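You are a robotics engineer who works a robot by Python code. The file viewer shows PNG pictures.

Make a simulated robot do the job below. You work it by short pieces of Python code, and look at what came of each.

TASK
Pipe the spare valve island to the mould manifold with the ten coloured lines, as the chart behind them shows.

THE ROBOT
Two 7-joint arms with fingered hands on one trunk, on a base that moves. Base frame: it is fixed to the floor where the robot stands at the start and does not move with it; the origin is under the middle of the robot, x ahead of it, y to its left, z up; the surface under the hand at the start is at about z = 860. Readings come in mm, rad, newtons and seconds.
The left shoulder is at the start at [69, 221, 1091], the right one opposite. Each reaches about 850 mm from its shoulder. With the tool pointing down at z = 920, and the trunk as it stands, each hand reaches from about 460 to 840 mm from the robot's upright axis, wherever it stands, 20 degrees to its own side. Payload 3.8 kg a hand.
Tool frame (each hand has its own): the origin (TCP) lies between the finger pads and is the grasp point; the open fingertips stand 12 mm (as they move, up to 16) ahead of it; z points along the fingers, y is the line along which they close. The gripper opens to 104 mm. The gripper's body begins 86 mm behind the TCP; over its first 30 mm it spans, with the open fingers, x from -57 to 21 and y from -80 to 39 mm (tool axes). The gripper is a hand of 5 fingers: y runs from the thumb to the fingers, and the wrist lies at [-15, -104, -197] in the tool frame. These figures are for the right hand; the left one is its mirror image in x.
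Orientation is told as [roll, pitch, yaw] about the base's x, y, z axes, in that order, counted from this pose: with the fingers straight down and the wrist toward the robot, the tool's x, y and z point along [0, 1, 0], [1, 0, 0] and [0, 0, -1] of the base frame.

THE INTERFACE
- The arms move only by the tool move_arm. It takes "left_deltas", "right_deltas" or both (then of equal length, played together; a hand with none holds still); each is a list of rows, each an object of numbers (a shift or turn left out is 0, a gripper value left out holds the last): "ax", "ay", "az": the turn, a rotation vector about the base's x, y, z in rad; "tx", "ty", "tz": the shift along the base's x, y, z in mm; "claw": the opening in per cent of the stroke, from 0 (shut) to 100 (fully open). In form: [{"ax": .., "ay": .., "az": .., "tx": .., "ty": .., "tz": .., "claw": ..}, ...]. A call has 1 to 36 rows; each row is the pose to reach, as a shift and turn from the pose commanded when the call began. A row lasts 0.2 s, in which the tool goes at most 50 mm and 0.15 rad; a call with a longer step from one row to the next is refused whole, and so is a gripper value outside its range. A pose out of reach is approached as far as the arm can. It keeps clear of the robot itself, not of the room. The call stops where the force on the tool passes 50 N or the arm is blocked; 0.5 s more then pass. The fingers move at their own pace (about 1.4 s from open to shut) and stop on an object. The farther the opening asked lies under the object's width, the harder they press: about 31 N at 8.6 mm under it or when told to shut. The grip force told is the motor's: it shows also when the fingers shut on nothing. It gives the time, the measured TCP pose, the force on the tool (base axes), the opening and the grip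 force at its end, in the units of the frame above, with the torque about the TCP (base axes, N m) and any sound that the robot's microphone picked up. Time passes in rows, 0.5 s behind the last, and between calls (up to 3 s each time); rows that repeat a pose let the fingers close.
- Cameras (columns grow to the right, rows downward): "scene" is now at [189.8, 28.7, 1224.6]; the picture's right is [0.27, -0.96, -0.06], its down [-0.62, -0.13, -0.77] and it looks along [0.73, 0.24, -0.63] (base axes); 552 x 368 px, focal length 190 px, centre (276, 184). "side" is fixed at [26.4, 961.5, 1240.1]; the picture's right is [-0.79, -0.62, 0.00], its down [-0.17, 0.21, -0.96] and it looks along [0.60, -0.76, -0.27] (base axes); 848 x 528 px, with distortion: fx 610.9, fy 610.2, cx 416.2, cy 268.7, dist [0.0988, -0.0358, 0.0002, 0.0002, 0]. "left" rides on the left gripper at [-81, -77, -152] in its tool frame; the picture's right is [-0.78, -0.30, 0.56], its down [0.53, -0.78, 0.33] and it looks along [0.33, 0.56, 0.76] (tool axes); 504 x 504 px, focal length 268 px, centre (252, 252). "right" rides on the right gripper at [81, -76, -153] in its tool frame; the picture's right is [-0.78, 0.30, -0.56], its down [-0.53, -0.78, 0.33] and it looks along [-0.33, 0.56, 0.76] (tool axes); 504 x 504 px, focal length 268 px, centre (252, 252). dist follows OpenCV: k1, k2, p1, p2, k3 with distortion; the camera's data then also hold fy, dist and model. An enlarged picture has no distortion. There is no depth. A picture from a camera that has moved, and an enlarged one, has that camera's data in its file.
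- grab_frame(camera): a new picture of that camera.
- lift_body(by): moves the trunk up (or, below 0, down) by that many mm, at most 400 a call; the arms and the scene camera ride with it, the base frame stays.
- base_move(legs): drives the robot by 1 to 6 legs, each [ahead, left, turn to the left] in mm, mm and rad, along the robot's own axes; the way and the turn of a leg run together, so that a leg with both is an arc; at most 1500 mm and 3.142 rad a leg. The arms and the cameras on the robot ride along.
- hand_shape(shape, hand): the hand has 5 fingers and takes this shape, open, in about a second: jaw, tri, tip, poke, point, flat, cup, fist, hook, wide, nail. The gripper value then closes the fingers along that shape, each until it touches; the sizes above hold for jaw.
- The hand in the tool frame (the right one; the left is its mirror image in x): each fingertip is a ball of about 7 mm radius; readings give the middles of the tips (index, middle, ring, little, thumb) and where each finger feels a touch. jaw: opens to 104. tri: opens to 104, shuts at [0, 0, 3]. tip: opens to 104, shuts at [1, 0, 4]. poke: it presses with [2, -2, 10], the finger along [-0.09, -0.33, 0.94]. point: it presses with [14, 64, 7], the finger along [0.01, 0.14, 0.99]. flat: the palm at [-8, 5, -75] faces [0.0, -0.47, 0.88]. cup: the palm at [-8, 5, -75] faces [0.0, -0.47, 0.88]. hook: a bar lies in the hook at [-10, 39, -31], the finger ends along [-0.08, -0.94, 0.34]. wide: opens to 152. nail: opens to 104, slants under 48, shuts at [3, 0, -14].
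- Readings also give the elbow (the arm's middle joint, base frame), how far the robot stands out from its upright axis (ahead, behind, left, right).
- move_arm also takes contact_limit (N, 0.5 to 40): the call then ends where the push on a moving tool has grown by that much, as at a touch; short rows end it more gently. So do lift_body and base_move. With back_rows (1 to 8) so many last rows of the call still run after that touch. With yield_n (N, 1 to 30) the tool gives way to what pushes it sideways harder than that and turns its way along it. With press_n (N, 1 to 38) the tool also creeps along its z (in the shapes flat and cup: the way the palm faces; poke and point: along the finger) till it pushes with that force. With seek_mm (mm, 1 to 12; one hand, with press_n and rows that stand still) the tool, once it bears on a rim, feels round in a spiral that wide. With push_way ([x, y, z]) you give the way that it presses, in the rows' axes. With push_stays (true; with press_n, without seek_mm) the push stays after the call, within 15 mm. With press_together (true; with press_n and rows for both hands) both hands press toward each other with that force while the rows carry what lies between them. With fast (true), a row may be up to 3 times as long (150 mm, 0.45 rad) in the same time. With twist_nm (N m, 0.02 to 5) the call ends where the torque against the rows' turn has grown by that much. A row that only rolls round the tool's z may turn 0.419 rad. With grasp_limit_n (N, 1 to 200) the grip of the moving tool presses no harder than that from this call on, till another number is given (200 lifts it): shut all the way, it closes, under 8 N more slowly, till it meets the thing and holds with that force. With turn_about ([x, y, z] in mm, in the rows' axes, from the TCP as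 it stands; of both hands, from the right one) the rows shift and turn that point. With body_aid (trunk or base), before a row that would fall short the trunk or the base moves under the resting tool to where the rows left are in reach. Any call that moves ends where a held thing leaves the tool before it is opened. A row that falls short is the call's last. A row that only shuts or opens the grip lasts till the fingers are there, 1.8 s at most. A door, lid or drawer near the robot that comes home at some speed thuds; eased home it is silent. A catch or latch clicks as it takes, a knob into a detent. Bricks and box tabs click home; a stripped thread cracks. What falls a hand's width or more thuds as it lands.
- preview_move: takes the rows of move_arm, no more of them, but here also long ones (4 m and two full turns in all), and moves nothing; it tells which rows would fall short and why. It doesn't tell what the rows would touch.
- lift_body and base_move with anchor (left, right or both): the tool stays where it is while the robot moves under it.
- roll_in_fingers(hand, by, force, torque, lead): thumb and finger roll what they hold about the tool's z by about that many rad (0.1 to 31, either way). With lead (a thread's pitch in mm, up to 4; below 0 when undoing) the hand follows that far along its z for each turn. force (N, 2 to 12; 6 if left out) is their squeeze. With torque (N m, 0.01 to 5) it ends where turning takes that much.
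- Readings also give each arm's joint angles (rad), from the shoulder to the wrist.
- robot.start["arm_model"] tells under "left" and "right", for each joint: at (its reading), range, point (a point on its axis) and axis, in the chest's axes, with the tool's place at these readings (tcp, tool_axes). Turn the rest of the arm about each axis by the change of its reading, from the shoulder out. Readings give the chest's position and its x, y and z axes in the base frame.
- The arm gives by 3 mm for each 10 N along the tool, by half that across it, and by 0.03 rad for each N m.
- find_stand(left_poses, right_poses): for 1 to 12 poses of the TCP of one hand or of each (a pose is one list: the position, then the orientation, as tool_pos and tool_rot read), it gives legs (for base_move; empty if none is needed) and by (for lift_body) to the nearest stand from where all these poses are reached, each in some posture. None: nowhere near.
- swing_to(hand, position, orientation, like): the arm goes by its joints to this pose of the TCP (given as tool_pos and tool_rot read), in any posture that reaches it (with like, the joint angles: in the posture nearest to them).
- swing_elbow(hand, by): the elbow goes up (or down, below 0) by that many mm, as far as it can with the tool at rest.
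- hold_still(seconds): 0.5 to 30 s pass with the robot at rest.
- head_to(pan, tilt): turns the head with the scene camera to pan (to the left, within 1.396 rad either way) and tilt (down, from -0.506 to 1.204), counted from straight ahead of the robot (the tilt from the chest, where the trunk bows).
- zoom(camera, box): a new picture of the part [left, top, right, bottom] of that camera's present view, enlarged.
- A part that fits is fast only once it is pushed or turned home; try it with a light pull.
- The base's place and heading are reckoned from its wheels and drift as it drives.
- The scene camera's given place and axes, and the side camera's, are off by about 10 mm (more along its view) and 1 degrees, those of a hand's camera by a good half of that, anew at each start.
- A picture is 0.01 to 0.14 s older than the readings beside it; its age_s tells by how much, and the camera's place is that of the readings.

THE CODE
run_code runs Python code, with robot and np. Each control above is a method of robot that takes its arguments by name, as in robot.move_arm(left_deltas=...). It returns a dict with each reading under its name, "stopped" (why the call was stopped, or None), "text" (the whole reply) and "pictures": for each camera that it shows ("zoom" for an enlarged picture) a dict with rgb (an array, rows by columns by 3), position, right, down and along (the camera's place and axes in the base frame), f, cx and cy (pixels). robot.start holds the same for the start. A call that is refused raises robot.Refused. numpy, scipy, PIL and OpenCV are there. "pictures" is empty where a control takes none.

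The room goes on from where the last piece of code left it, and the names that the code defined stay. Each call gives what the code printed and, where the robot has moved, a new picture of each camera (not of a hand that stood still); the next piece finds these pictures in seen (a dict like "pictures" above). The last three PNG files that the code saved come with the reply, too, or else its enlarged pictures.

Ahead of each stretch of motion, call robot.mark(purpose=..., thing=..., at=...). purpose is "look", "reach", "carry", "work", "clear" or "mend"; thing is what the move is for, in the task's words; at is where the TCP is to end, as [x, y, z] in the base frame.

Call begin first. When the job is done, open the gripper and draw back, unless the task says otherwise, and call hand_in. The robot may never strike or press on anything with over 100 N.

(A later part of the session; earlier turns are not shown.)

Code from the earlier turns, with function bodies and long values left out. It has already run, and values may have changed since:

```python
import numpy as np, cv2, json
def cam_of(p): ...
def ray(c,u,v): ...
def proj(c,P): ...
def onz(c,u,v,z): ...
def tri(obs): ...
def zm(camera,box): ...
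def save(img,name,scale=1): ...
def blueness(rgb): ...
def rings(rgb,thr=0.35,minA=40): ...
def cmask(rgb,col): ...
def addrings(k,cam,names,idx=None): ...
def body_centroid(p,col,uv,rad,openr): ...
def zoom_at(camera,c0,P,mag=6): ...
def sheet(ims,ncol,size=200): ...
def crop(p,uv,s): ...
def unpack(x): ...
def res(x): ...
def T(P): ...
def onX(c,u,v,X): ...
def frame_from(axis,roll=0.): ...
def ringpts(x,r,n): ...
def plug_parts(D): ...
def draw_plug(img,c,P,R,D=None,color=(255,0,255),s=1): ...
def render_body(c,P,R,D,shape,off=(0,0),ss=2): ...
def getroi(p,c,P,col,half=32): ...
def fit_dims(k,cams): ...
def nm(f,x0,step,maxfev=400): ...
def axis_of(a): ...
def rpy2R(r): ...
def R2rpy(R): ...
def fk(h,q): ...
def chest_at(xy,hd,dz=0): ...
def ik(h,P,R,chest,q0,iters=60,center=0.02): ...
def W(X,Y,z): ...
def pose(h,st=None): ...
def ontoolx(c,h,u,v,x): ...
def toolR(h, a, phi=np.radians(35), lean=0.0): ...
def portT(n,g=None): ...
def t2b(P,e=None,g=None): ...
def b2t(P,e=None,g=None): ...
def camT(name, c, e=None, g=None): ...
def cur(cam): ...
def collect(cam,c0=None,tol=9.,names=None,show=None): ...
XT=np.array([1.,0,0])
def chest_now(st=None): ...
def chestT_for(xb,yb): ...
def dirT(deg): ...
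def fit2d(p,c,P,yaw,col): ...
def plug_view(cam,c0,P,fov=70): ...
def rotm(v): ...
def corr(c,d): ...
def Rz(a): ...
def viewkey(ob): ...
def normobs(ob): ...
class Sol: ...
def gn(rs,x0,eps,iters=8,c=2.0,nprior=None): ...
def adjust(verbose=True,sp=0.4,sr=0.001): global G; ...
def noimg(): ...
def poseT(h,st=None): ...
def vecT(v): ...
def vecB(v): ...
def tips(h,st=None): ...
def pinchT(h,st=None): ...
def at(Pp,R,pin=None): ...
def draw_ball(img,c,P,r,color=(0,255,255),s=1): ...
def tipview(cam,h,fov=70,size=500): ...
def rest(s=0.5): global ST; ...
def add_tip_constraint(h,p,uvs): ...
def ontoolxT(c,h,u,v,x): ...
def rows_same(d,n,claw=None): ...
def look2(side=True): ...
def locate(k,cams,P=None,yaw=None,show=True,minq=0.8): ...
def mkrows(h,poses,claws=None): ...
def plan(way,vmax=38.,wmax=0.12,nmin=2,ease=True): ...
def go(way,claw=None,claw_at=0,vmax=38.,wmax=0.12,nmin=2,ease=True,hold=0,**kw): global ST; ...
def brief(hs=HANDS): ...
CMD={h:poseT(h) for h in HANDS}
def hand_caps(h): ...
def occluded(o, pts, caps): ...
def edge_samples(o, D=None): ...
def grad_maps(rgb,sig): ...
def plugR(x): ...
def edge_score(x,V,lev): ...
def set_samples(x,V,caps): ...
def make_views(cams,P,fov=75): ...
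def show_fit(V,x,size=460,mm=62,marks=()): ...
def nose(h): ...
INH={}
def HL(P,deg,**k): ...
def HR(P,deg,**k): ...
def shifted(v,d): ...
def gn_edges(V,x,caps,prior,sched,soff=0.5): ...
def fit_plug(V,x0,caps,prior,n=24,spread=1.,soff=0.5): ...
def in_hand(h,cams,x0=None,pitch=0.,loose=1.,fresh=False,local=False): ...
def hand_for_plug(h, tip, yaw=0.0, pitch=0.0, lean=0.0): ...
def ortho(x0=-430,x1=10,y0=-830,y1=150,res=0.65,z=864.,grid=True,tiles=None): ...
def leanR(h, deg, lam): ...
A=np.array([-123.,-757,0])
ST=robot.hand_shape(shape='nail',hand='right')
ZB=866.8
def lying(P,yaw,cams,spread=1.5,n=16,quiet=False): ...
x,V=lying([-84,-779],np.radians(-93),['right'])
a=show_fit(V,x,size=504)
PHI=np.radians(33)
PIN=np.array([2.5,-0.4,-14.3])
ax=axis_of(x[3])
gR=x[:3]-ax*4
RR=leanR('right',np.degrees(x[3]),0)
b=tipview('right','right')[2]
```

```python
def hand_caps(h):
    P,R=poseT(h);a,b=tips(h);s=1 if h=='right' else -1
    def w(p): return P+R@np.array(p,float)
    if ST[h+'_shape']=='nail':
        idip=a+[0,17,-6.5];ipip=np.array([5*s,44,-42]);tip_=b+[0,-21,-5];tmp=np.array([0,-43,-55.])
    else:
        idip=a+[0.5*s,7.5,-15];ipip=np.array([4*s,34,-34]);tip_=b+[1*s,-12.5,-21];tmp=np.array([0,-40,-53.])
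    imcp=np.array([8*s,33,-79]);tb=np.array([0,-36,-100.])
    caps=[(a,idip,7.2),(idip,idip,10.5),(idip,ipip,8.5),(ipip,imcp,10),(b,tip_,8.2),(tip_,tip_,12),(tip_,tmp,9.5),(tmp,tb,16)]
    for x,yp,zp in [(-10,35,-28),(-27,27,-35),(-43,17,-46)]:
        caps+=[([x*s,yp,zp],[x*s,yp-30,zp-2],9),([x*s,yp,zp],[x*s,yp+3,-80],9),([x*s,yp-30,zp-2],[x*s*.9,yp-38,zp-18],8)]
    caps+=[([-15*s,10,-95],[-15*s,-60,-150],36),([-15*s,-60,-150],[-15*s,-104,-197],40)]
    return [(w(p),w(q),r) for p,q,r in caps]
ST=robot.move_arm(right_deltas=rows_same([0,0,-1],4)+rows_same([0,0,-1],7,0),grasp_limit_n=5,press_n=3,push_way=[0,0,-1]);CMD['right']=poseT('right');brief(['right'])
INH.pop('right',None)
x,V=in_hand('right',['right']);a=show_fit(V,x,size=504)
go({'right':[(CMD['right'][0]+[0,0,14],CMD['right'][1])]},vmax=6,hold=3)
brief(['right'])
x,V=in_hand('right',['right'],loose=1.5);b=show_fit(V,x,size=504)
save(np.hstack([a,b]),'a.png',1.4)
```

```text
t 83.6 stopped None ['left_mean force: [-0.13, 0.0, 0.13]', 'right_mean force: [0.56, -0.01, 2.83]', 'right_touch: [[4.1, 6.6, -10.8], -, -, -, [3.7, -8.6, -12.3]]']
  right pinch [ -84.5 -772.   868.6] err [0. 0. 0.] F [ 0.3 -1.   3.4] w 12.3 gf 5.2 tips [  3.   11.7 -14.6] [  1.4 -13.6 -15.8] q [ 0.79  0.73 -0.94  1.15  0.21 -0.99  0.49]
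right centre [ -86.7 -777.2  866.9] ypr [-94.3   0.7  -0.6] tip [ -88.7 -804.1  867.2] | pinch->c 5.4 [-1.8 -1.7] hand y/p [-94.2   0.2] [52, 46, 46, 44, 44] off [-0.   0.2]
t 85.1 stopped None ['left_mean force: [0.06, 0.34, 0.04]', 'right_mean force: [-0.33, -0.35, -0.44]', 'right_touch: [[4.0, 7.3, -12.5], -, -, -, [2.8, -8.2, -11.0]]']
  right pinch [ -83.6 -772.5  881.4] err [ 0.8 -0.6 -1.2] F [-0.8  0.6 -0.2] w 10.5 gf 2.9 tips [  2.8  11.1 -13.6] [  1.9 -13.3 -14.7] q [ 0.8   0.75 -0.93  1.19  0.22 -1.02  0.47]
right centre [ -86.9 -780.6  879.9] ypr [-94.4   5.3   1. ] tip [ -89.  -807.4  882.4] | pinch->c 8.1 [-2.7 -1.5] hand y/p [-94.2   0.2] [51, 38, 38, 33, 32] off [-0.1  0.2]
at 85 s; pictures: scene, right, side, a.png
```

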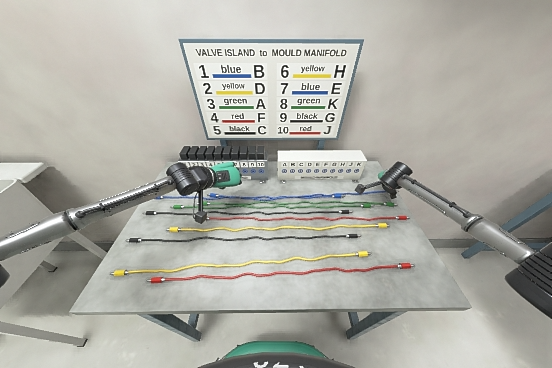

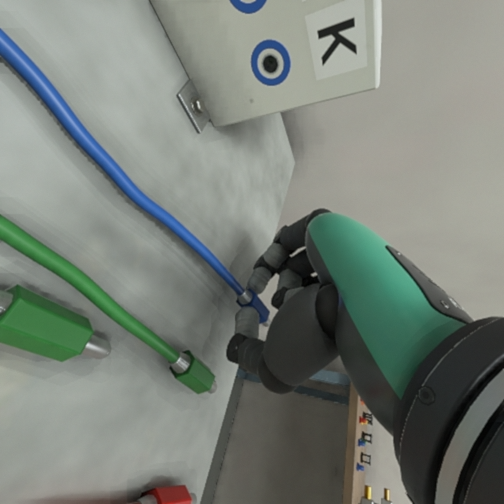

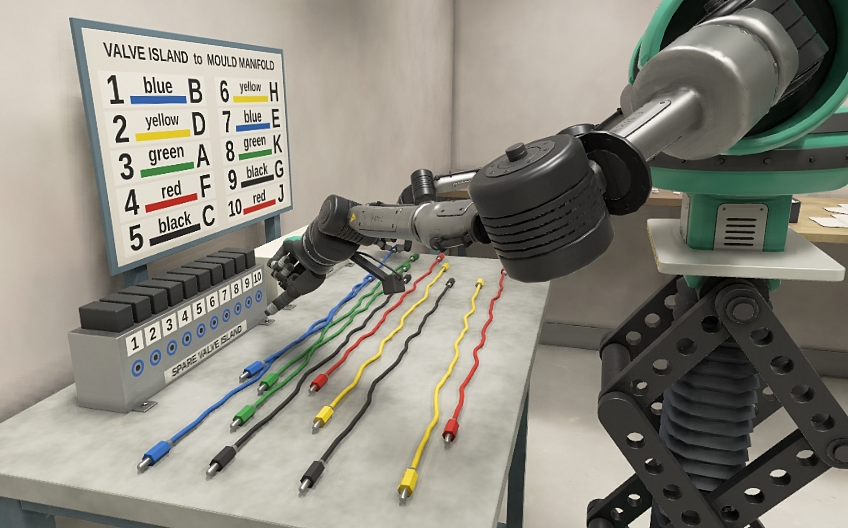

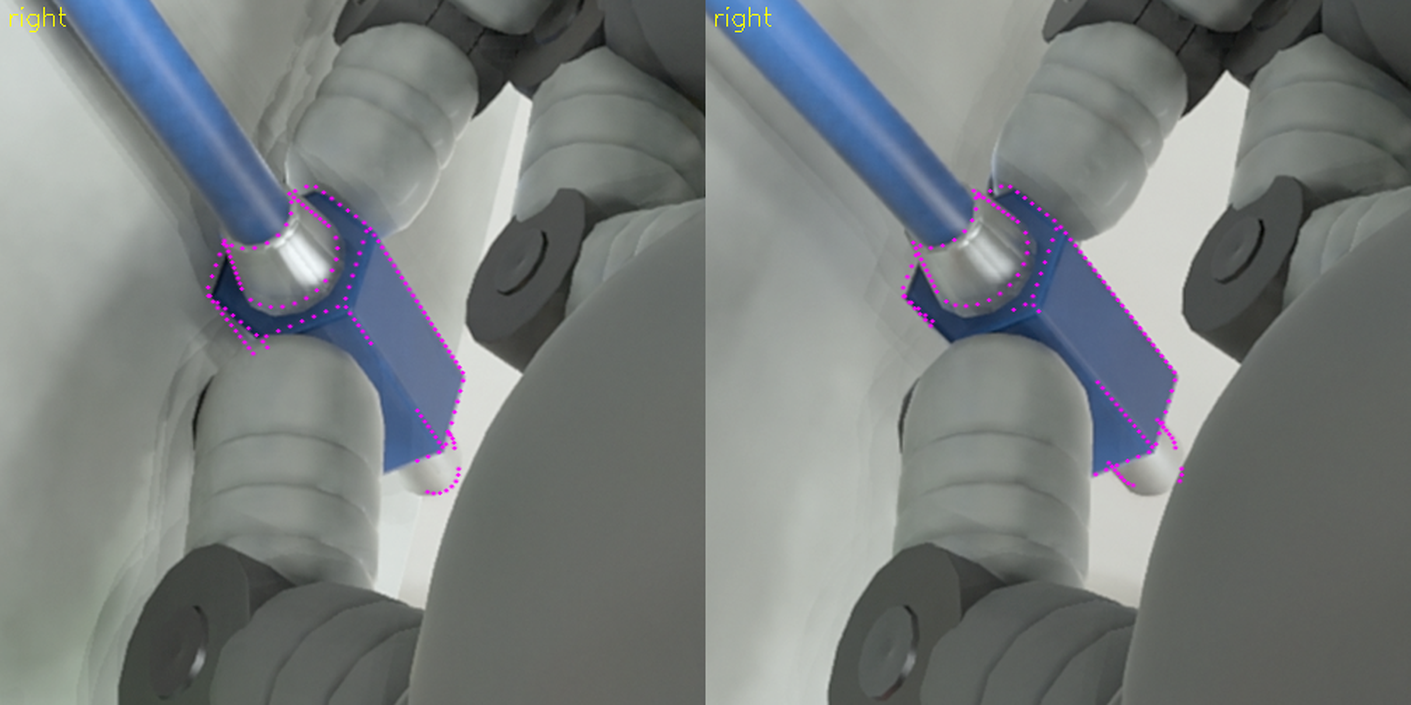

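```python
ims=[]
for lim in [12,25]:
    ST=robot.move_arm(right_deltas=rows_same([0,0,0],6,0),grasp_limit_n=lim);brief(['right'])
    if ST['stopped'] is None: rest(1.0);brief(['right'])
    x,V=in_hand('right',['right'],loose=1.3);ims.append(show_fit(V,x,size=504))
    if ST['stopped'] or ST['right_grip_width']<2: break
save(np.hstack(ims),'a.png',1.4)
```

```text
t 86.4 stopped None ['left_mean force: [0.33, 0.14, 0.2]', 'right_mean force: [-0.15, 0.19, -0.13]', 'right_touch: [[3.6, 6.4, -11.9], -, -, -, [2.9, -7.9, -11.9]]']
  right pinch [ -83.7 -772.6  881.2] err [ 0.8 -0.7 -1.4] F [-0.1 -0.5 -0.6] w 9.9 gf 5.1 tips [  2.9  11.1 -13.4] [  3.3 -14.1 -14.9] q [ 0.8   0.75 -0.93  1.19  0.22 -1.02  0.47]
t 87.4 stopped None ['left_mean force: [0.0, 0.19, 0.18]', 'right_mean force: [-0.02, 0.51, -0.36]', 'right_touch: [[3.7, 5.8, -12.1], -, -, -, [3.1, -8.4, -12.1]]']
  right pinch [ -83.7 -772.6  881.2] err [ 0.8 -0.7 -1.4] F [ 1.  -0.4  0.3] w 9.9 gf 5.6 tips [  2.9  11.1 -13.4] [  3.3 -14.1 -14.9] q [ 0.8   0.75 -0.93  1.19  0.22 -1.02  0.47]
right centre [ -87.1 -780.7  879.4] ypr [-97.   11.    1.9] tip [ -90.3 -807.1  884.5] | pinch->c 8.0 [-2.8 -1.9] hand y/p [-94.2   0.2] [49, 49, 49, 49, 48] off [-0.1  0.1]
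t 88.7 stopped None ['left_mean force: [0.03, 0.0, 0.02]', 'right_mean force: [0.03, 0.22, -0.07]', 'right_touch: [[2.6, 6.0, -12.0], -, -, -, [3.1, -7.7, -13.5]]']
  right pinch [ -83.6 -772.5  881.2] err [ 0.8 -0.6 -1.4] F [0.4 1.  0. ] w 9.3 gf 11.3 tips [  2.9  11.1 -13.4] [  1.4 -13.3 -14.9] q [ 0.8   0.75 -0.93  1.19  0.22 -1.02  0.47]
t 89.7 stopped None ['left_mean force: [-0.18, 0.03, -0.17]', 'right_mean force: [-0.25, 0.01, -0.16]', 'right_touch: [[4.0, 6.2, -11.7], -, -, -, [3.1, -7.7, -13.0]]']
  right pinch [ -83.6 -772.5  881.2] err [ 0.8 -0.6 -1.4] F [ 0.6  0.3 -1.4] w 9.3 gf 11.4 tips [  2.9  11.1 -13.4] [  1.4 -13.3 -14.9] q [ 0.8   0.75 -0.93  1.19  0.22 -1.02  0.47]
right centre [ -86.6 -781.1  879.7] ypr [-96.   15.2   1.4] tip [ -89.3 -807.   886.8] | pinch->c 8.2 [-2.3 -1.5] hand y/p [-94.2   0.2] [49, 47, 47, 46, 46] off [-0.   0.1]
at 90 s; pictures: scene, side, a.png
```

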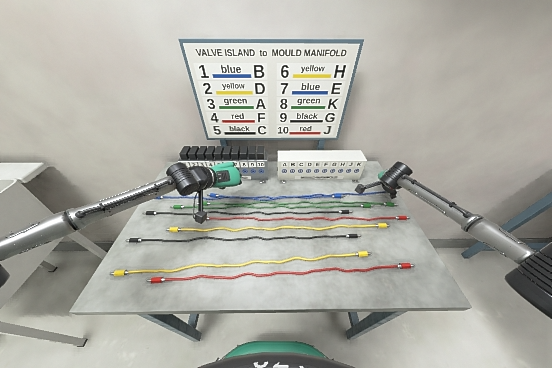

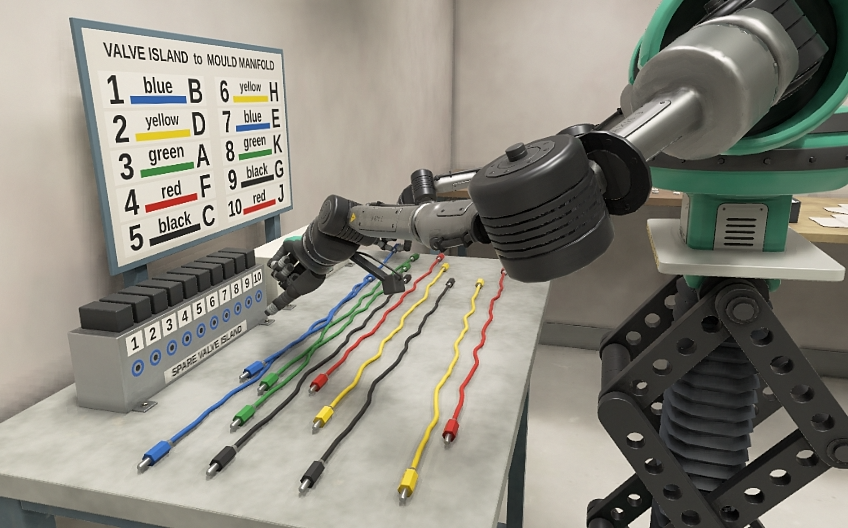

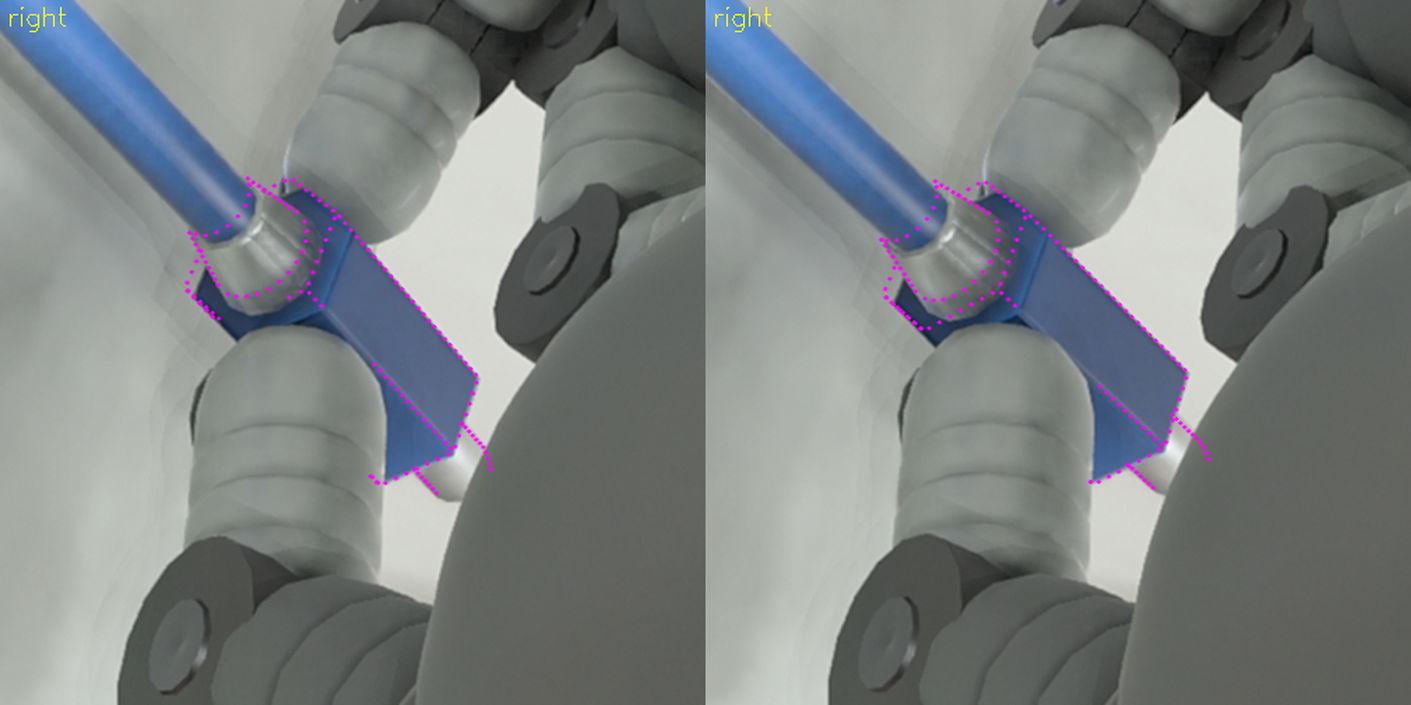

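```python
x,V=in_hand('right',['right'],x0=np.r_[-86,-778,879,np.radians(-92),np.radians(12),0],loose=1.5);a=show_fit(V,x,size=600,mm=50)
p=zm('scene',[345,165,425,218])
x,V=lying([-86,-115],np.radians(79),['left','side','scene']);b=show_fit(V,x,size=400)
save(np.hstack([a,cv2.resize(p['rgb'],(900,600))]),'a.png');save(b,'b.png');save(ortho(x0=-260),'c.png')
```

```text
right centre [ -86.5 -781.9  879.9] ypr [-93.3  11.3   1.7] tip [ -88.  -808.3  885.2] | pinch->c 9.1 [-2.2 -1.4] hand y/p [-94.2   0.2] [47, 43, 38, 38, 35] off [-0.   0.2]
lying [ -90.1 -110.6  867.2] [81.2 -3.   0.7] 227 [ 0.2 -0.2 -0.  -0.5 -0.2 -0.4]
at 90 s; pictures: a.png, b.png, c.png
```

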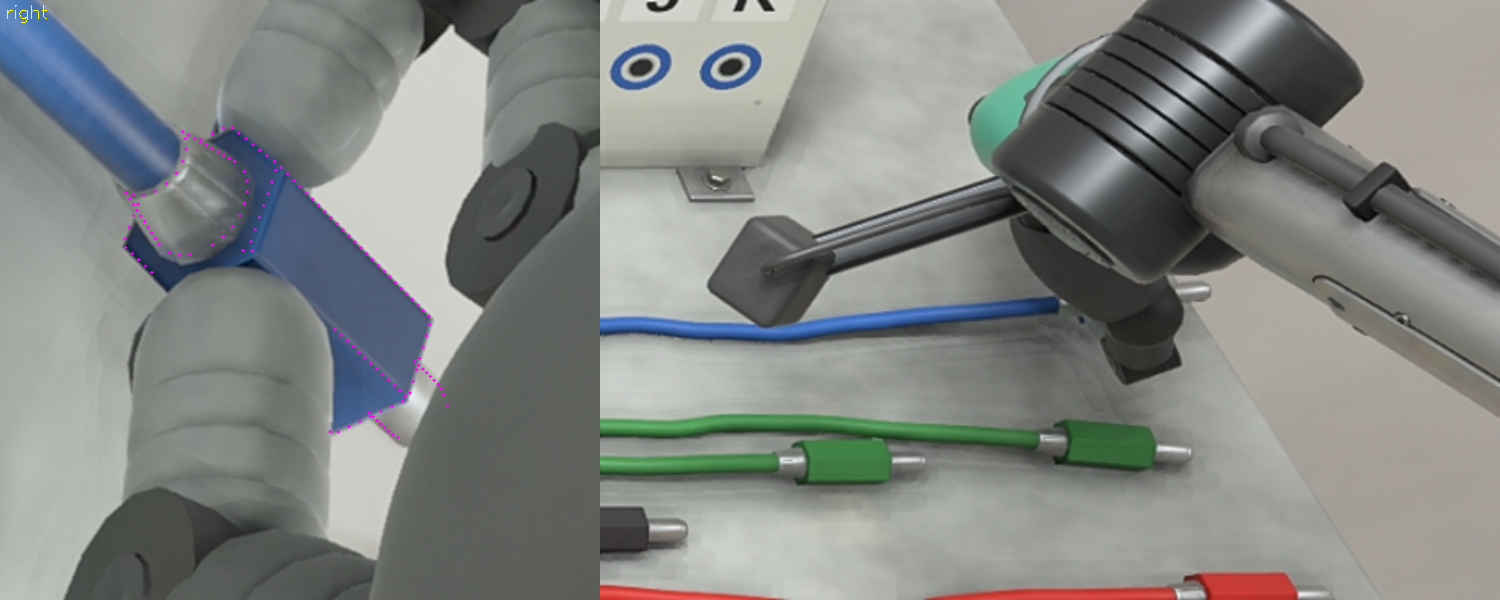

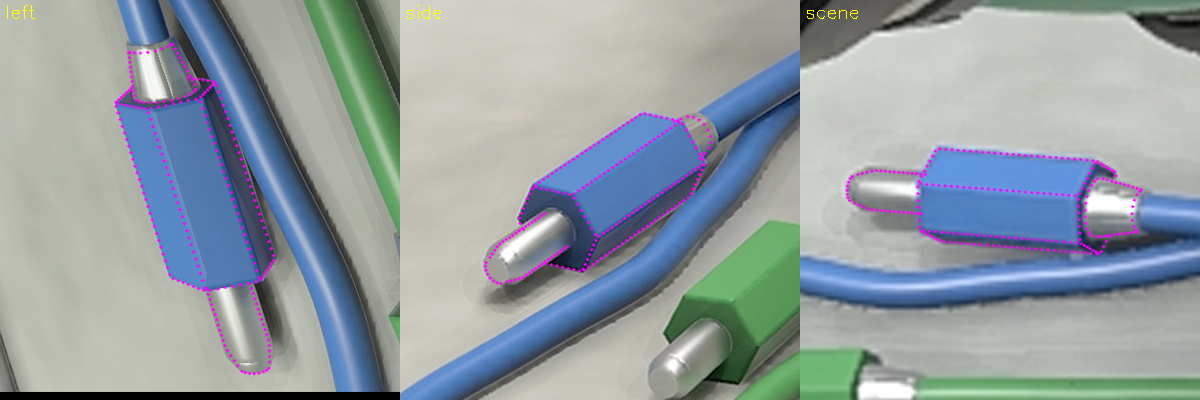

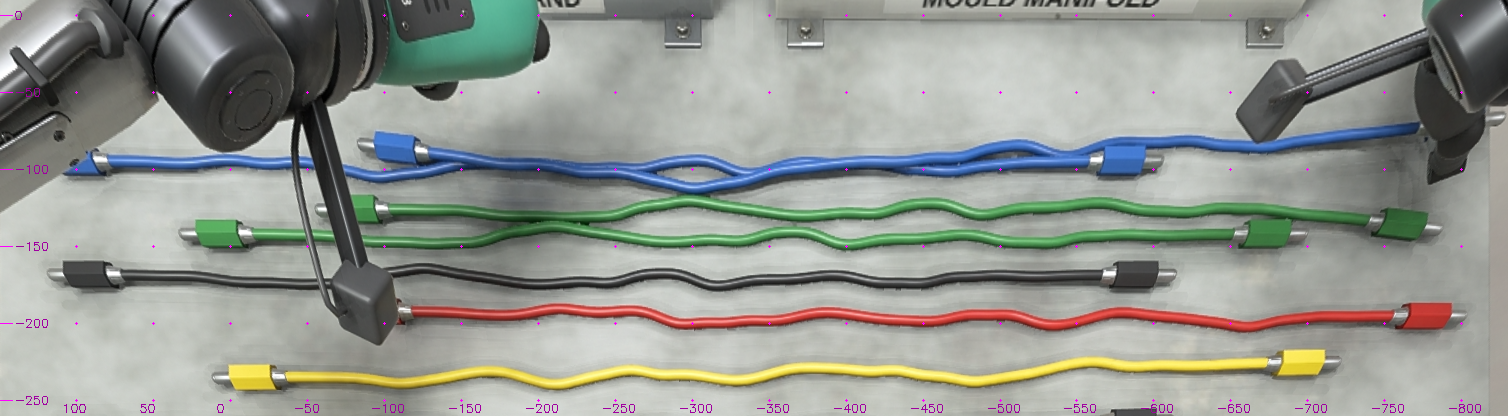

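```python
CMD['right']=poseT('right')
robot.mark(purpose='carry',thing='blue line',at=t2b(portT('E')-20*XT).tolist())
go({'right':[at([-78,-755,897],toolR('right',dirT(-65),PHI))]},vmax=8,wmax=0.09,hold=2)
brief(['right'])
x,V=in_hand('right',['right','scene'],loose=1.8);a=show_fit(V,x,size=600,mm=60)
save(a,'a.png')
```

```text
t 91.6 stopped None ['left_mean force: [0.08, 0.0, 0.09]', 'right_mean force: [-0.05, 0.13, -0.11]', 'right_touch: [[2.1, 6.3, -9.4], -, -, -, [1.7, -8.6, -11.1]]']
  right pinch [ -78.6 -754.4  897.8] err [-0.6  0.6  0.8] F [ 0.2 -0.2 -0.4] w 9.2 gf 11.4 tips [  2.9  11.1 -13.4] [  1.4 -13.3 -14.9] q [ 0.78  0.93 -0.98  1.31  0.57 -0.65 -0.02]
right centre [ -75.9 -762.6  896.4] ypr [-64.6  16.6   0.6] tip [ -64.8 -786.   904.1] | pinch->c 7.8 [-1.  -1.5] hand y/p [-65.2   0.1] [71, 69, 69, 67, 48] off [-0.1  0.1 -0.1 -0.1]
at 92 s; pictures: scene, right, side, a.png
```

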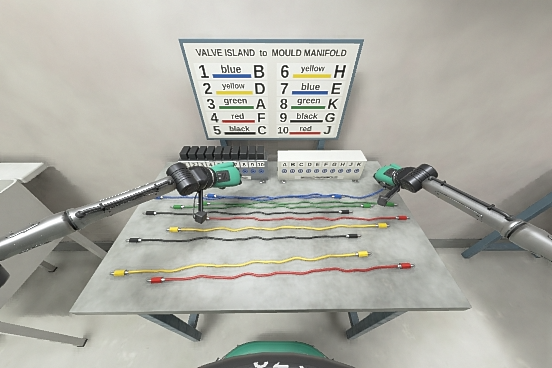

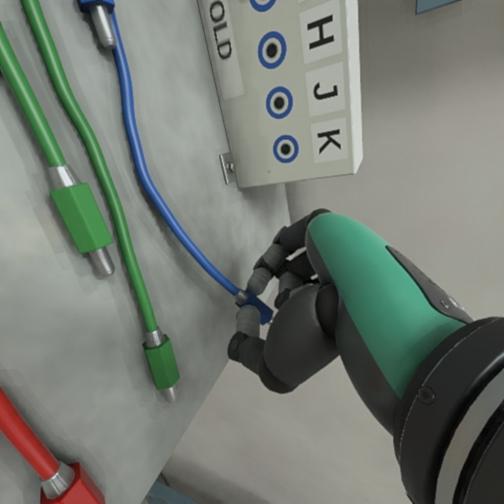

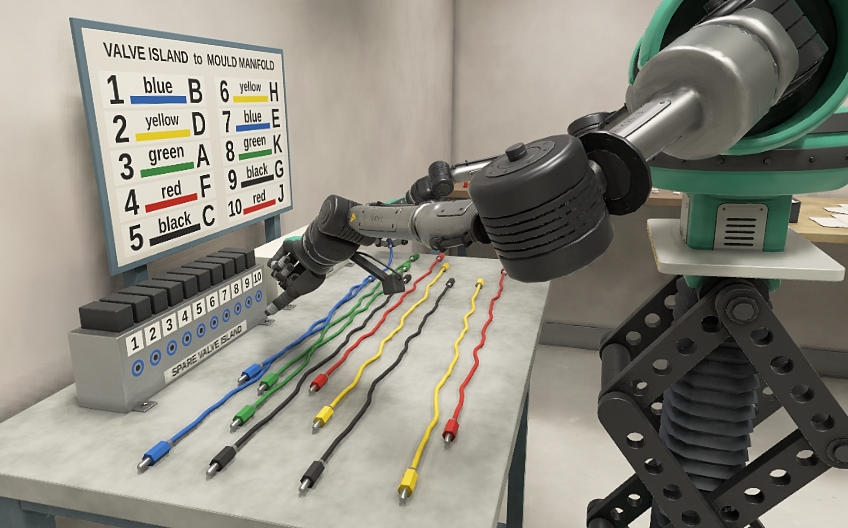

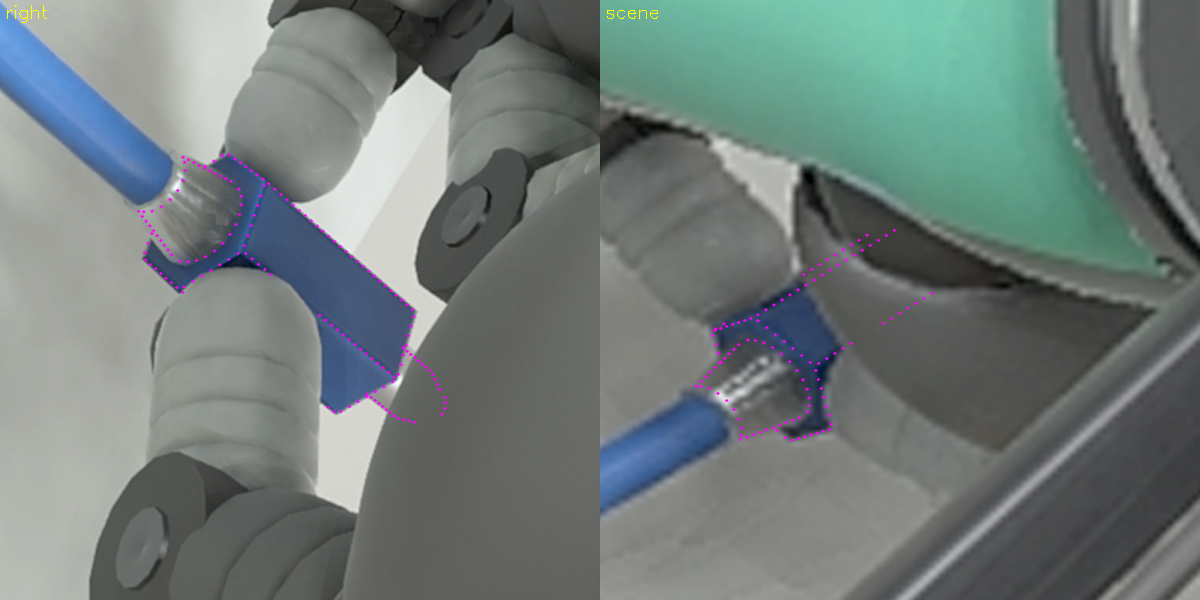

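```python
xa,V=lying([-135,-757],np.radians(-95),['right','scene']);a=show_fit(V,xa,size=400)
aa=axis_of(xa[3])
robot.mark(purpose='mend',thing='blue line',at=t2b(xa[:3]+[0,0,15]).tolist())
def tip_for(c,yaw): return np.asarray(c,float)+27*axis_of(yaw)
c1=xa[:3]+aa*2+[0,0,13]
w1=hand_for_plug('right',tip_for(c1+[12,0,12],xa[3]+.1),xa[3]+.1,np.radians(4))
w2=hand_for_plug('right',tip_for(c1+[0,0,3],xa[3]),xa[3],0)
go({'right':[w1,w2]},vmax=[14,6],wmax=0.11,hold=1);brief(['right'])
x,V=in_hand('right',['right','scene'],loose=1.2);b=show_fit(V,x,size=400)
print('target',np.round(c1,1),np.degrees(xa[3]))
save(np.vstack([a,b]),'a.png',1.3)
```

```text
lying [-138.4 -756.6  867. ] [-96.9  -0.8  -0.8] 120 [ 0.3 -0.1  0.1 -0.1]
t 93.8 stopped None ['right_touch: [[2.9, 6.8, -9.8], -, -, -, [1.8, -6.9, -11.1]]']
  right pinch [-136.8 -750.6  886. ] err [-0.2  0.3 -0.9] F [-0.5 -0.4 -0.1] w 8.4 gf 10.7 tips [  4.3  10.9 -13.8] [  3.  -12.5 -15.9] q [ 0.65  0.97 -0.85  1.49  0.48 -0.99  0.62]
right centre [-138.9 -756.7  883.5] ypr [-96.9   8.1  -2.5] tip [-142.1 -783.3  887.3] | pinch->c 5.9 [-1.2 -0.6] hand y/p [-97.5 -16.7] [69, 69, 69, 69, 67] off [-0.1  0.   0.1 -0. ]
target [-138.6 -758.6  880. ] -96.8759265827577
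at 94 s; pictures: scene, right, side, a.png
```

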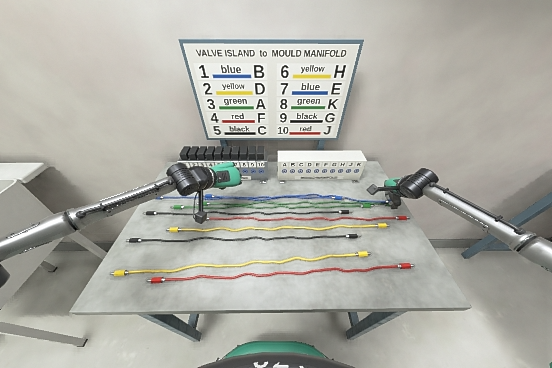

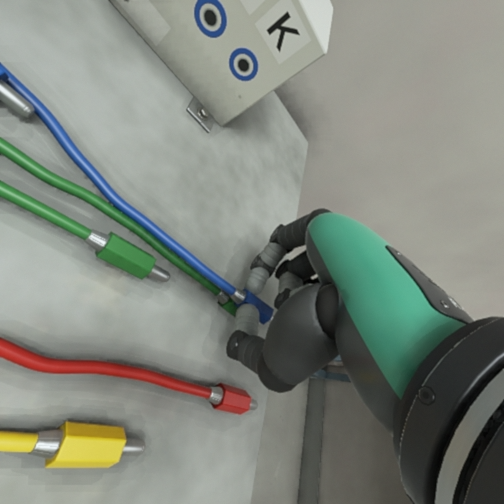

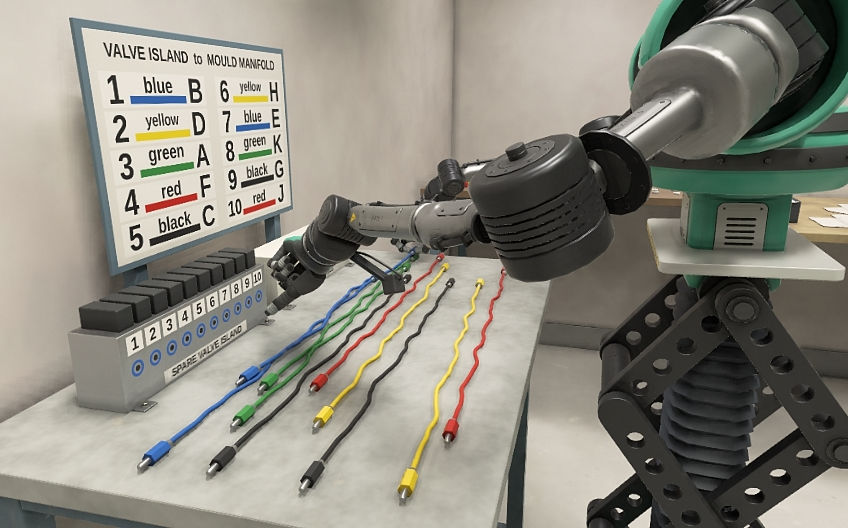

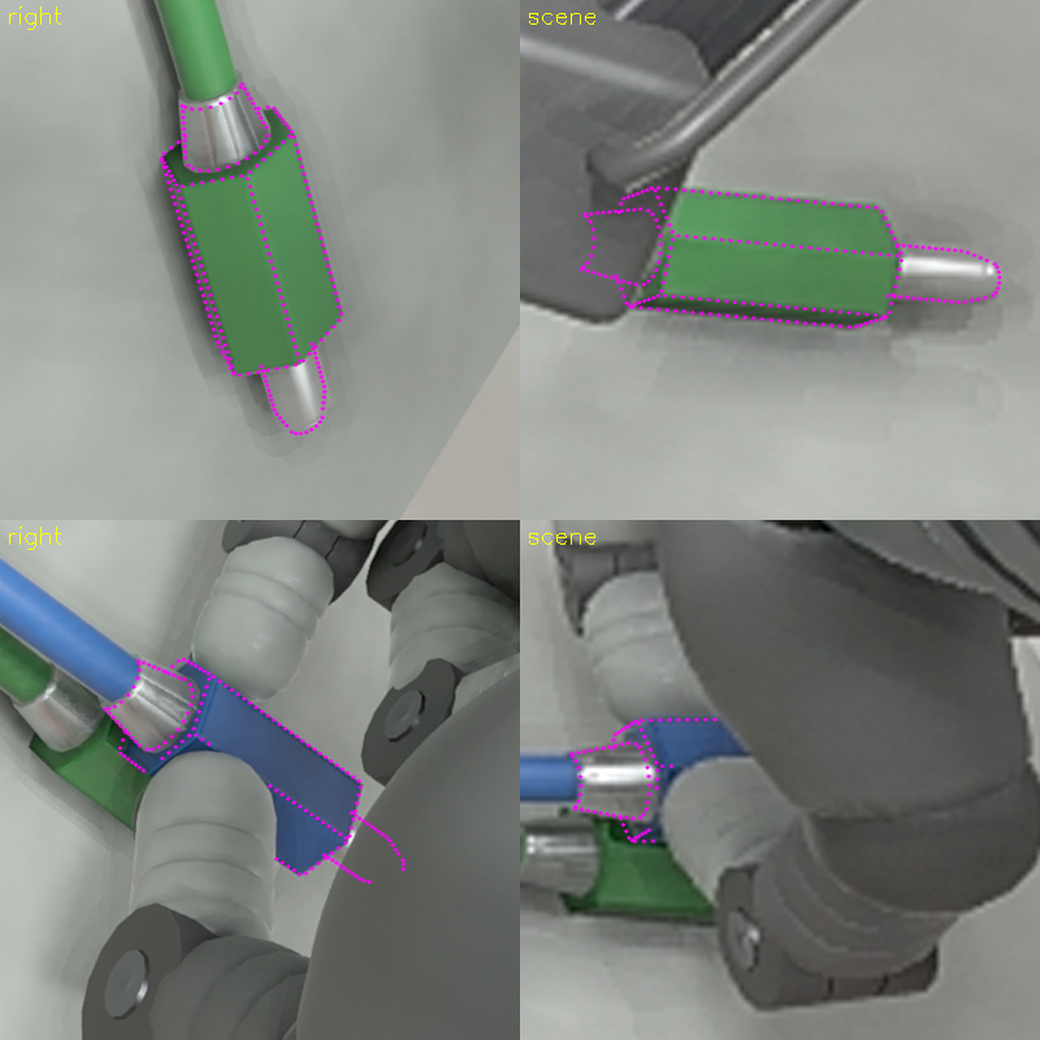

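```python
import inspect, time
print(PHI,PIN)
brief(['left','right'])
```

```text
0.5759586531581288 [  2.5  -0.4 -14.3]
t 93.8 stopped None ['right_touch: [[2.9, 6.8, -9.8], -, -, -, [1.8, -6.9, -11.1]]']
  left pinch [ -93.5 -184.   945.7] err [ 2.1 -0.8 -0.9] F [-0.   0.4 -0.3] w 0.0 gf 5.1 tips [-2.1  5.   4.2] [ 0.9 -6.2  2.3] q [ 0.92  0.88 -1.23  1.68  0.73 -0.5  -0.54]
  right pinch [-136.8 -750.6  886. ] err [-0.2  0.3 -0.9] F [-0.5 -0.4 -0.1] w 8.4 gf 10.7 tips [  4.3  10.9 -13.8] [  3.  -12.5 -15.9] q [ 0.65  0.97 -0.85  1.49  0.48 -0.99  0.62]
at 94 s; pictures: none, as the robot has not moved
```

```python
for cam in ['scene','side','right']:
    r=robot.grab_frame(camera=cam)
    save(r['pictures'][cam]['rgb'],f'g_{cam}.png',2 if cam!='side' else 1.5)
```

```text
at 94 s; pictures: g_scene.png, g_side.png, g_right.png
```

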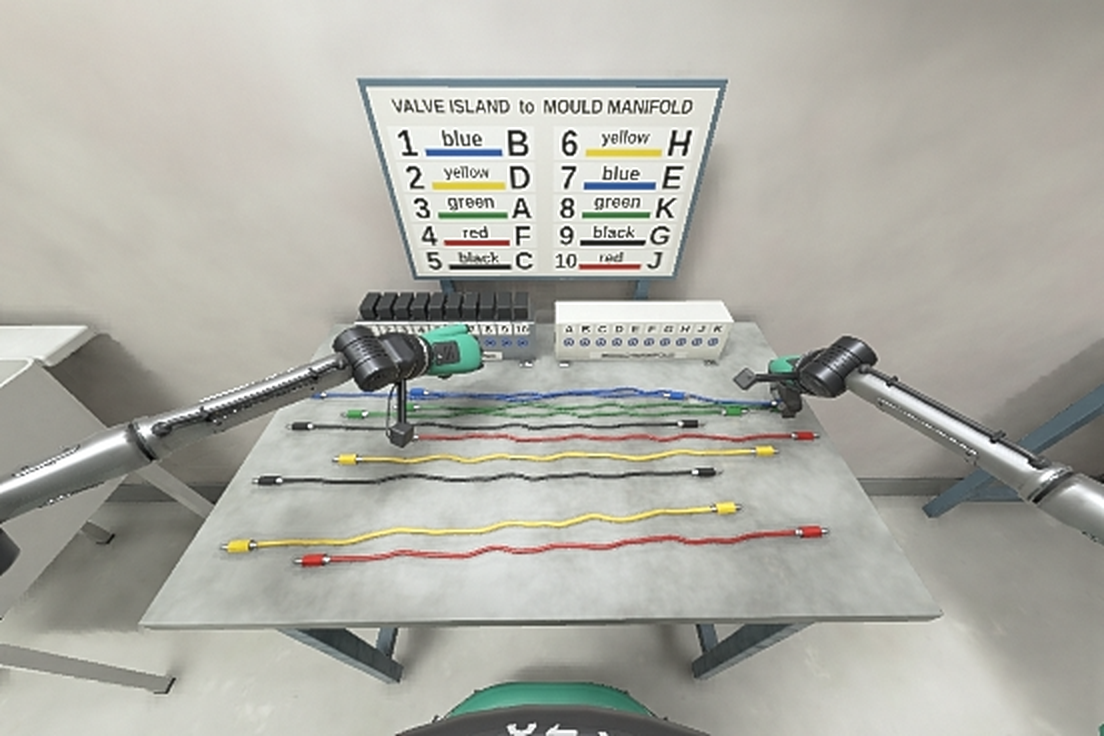

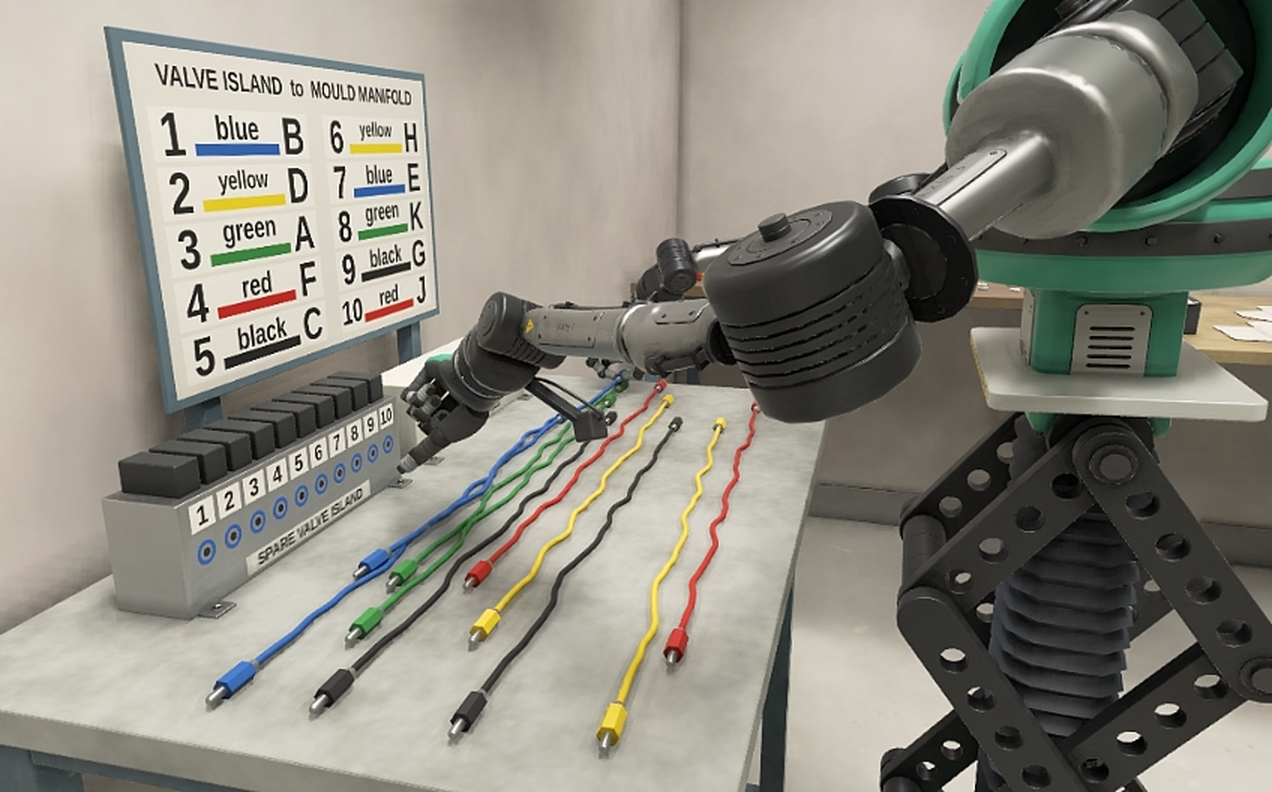

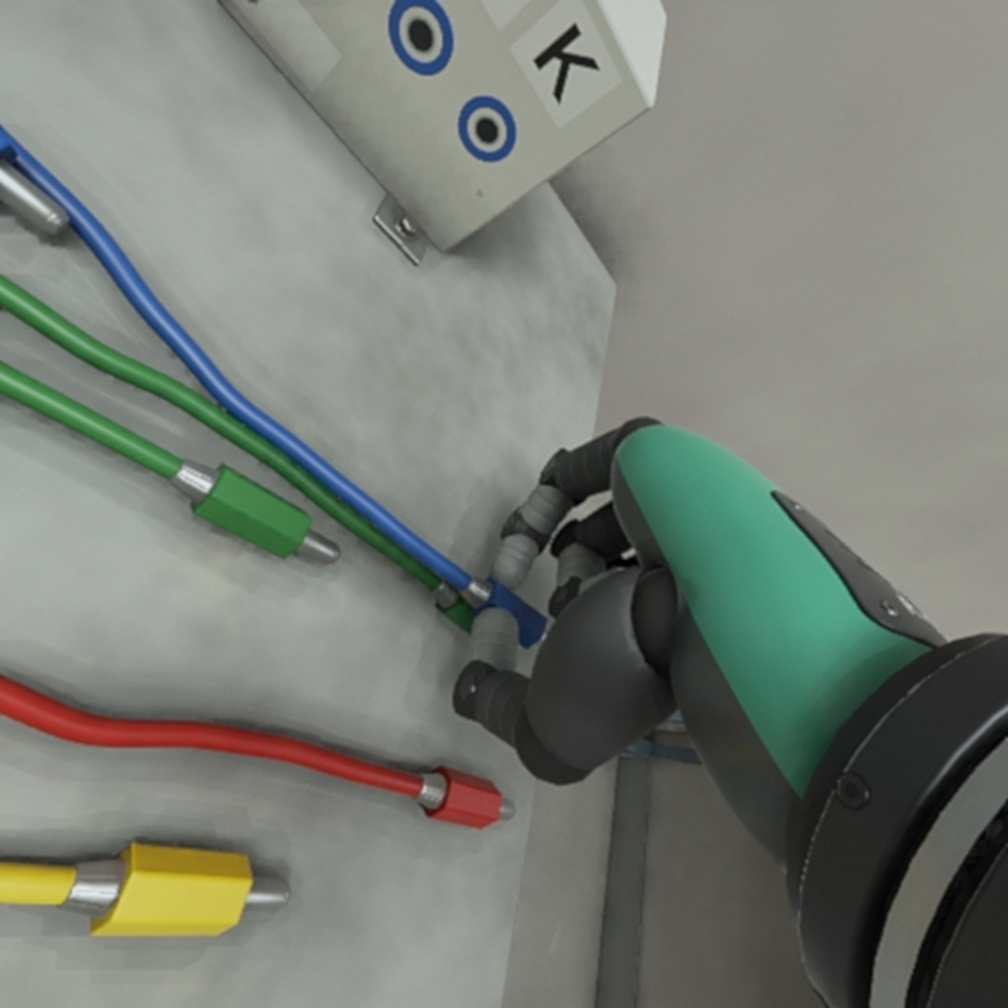

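```python
ims=[]
P=np.array([-90,-118,867.])
for cam in ['side','left','scene']:
    v=plug_view(cam,cam_of(cur(cam)),P,110)
    if v is not None:
        im=v[0]['rgb'];ims.append(cv2.resize(im,(int(im.shape[1]*500/im.shape[0]),500),interpolation=cv2.INTER_CUBIC))
save(np.hstack(ims),'a.png')
v=plug_view('side',cam_of(cur('side')),pinchT('left'),90);save(v[0]['rgb'],'b.png',1.3)
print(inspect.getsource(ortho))
o=ortho(x0=-260,x1=10)
print(type(o))
try: save(o,'c.png')
except Exception as e: print(e)
```

```text
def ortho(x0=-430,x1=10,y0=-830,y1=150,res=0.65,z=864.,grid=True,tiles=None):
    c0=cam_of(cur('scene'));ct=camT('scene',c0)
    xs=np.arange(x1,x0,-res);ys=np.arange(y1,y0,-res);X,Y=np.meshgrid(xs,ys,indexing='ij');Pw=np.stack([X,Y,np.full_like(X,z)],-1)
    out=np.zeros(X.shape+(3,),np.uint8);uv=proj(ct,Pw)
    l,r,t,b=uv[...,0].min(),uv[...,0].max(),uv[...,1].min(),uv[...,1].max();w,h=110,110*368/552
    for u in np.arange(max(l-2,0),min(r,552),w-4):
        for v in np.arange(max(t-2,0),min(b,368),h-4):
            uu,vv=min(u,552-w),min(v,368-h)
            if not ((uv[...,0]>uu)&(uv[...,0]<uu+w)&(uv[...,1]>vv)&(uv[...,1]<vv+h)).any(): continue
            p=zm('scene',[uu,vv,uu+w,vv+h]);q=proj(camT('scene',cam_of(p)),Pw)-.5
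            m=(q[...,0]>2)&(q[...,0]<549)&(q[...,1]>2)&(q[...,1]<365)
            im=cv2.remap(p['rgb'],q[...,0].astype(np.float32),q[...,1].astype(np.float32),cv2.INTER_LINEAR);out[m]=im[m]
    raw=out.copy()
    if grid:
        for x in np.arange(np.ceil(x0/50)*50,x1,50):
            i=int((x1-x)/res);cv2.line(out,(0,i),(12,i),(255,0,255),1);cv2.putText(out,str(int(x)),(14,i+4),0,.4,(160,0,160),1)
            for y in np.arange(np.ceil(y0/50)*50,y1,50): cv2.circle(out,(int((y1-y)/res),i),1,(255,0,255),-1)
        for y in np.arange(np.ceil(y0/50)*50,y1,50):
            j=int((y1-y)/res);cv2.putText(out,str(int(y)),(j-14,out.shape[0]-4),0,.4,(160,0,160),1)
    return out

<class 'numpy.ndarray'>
at 94 s; pictures: b.png, c.png
```

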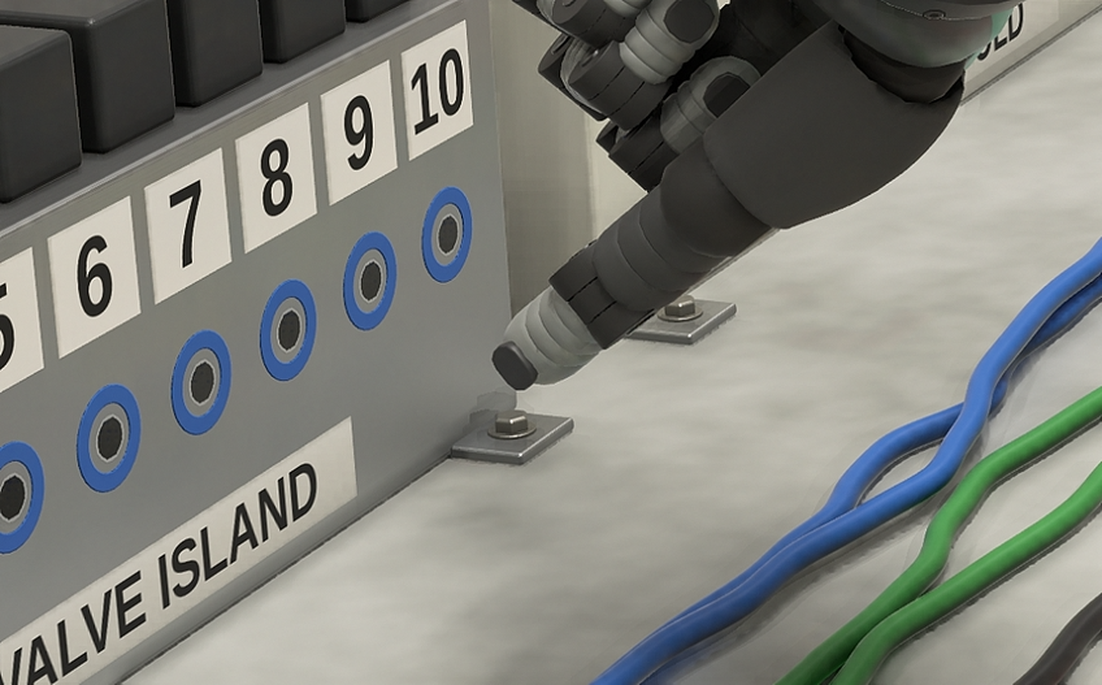

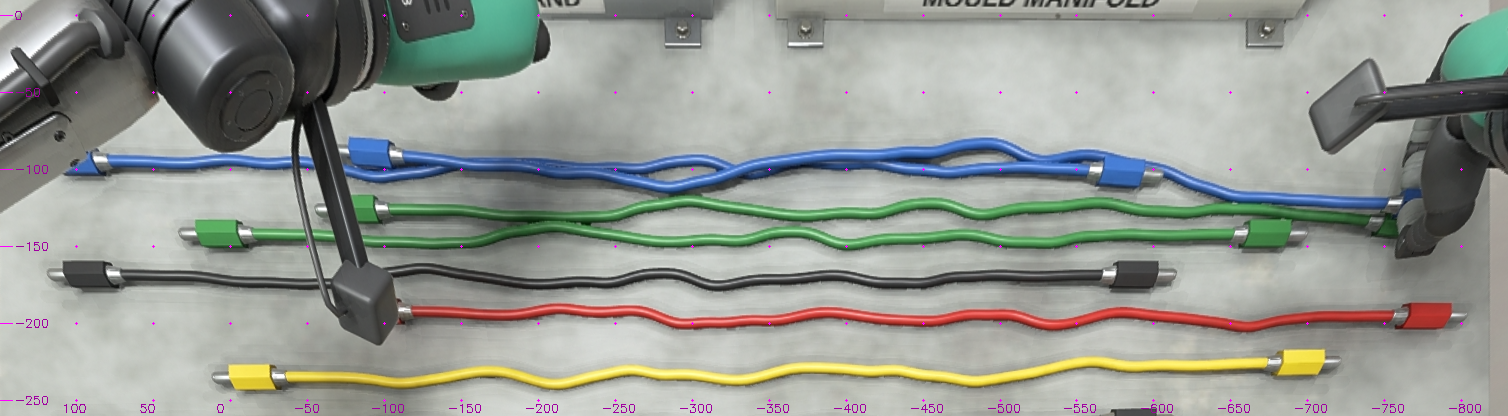

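```python
x,V=in_hand('right',['right','scene'])
yaw=np.radians(-90)
def hp(c,z): return hand_for_plug('right',np.array([c[0],c[1],z])+27*axis_of(yaw),yaw,0.)
p1=hp((-110,-755),886.);p2=hp((-80,-752),874.);p3=hp((-80,-752),865.5)
robot.mark(purpose='mend',thing='blue line, right plug',at=t2b(p3[0]).tolist())
go({'right':[p1,p2]},vmax=16)
brief(['right'])
go({'right':[p3]},vmax=3,contact_limit=2.0)
brief(['right'])
x,V=in_hand('right',['right','scene'])
save(show_fit(V,x),'a.png')
```

```text
right centre [-138.9 -756.7  883.5] ypr [-96.6   7.7  -2.5] tip [-142.  -783.3  887.1] | pinch->c 5.9 [-1.3 -0.6] hand y/p [-97.5 -16.7] [68, 68, 68, 68, 68] off [-0.  -0.   0.   0.1]
t 95.3 stopped None ['right_touch: [[0.6, 4.5, -9.6], -, -, -, [3.1, -8.0, -11.0]]']
  right pinch [ -79.7 -747.6  876.6] err [-1.1 -1.4 -0.8] F [ 0.5 -0.2  0.7] w 8.3 gf 11.4 tips [  3.5   9.9 -14.5] [  3.8 -13.  -15.3] q [ 0.78  0.81 -0.84  1.14  0.75 -0.81  0.27]
t 96.6 stopped stopped in row 4 (right hand): the force on the tool changed by as much as was asked; the commanded pose now lies on the row's line, as far along as the tool got ['right_touch: [[1.4, 5.1, -8.9], -, -, -, [1.6, -7.2, -11.1]]', "stopped in row 4 (right hand): the force on the tool changed by as much as was asked; the commanded pose now lies on the row's line, as far along as the tool got"]
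  right pinch [ -79.2 -746.6  872.5] err [0. 0. 0.] F [0.1 0.5 0.3] w 7.6 gf 13.7 tips [  3.5   9.9 -14.5] [  2.7 -11.6 -16.1] q [ 0.78  0.8  -0.84  1.12  0.75 -0.8   0.26]
right centre [ -81.  -751.7  870.1] ypr [-95.6   9.   -3.8] tip [ -83.6 -778.2  874.4] | pinch->c 4.8 [-1.6  0. ] hand y/p [-91.1 -24.5] [69, 68, 67, 67, 67] off [-0.  0. -0.  0.]
at 97 s; pictures: scene, right, side, a.png
```

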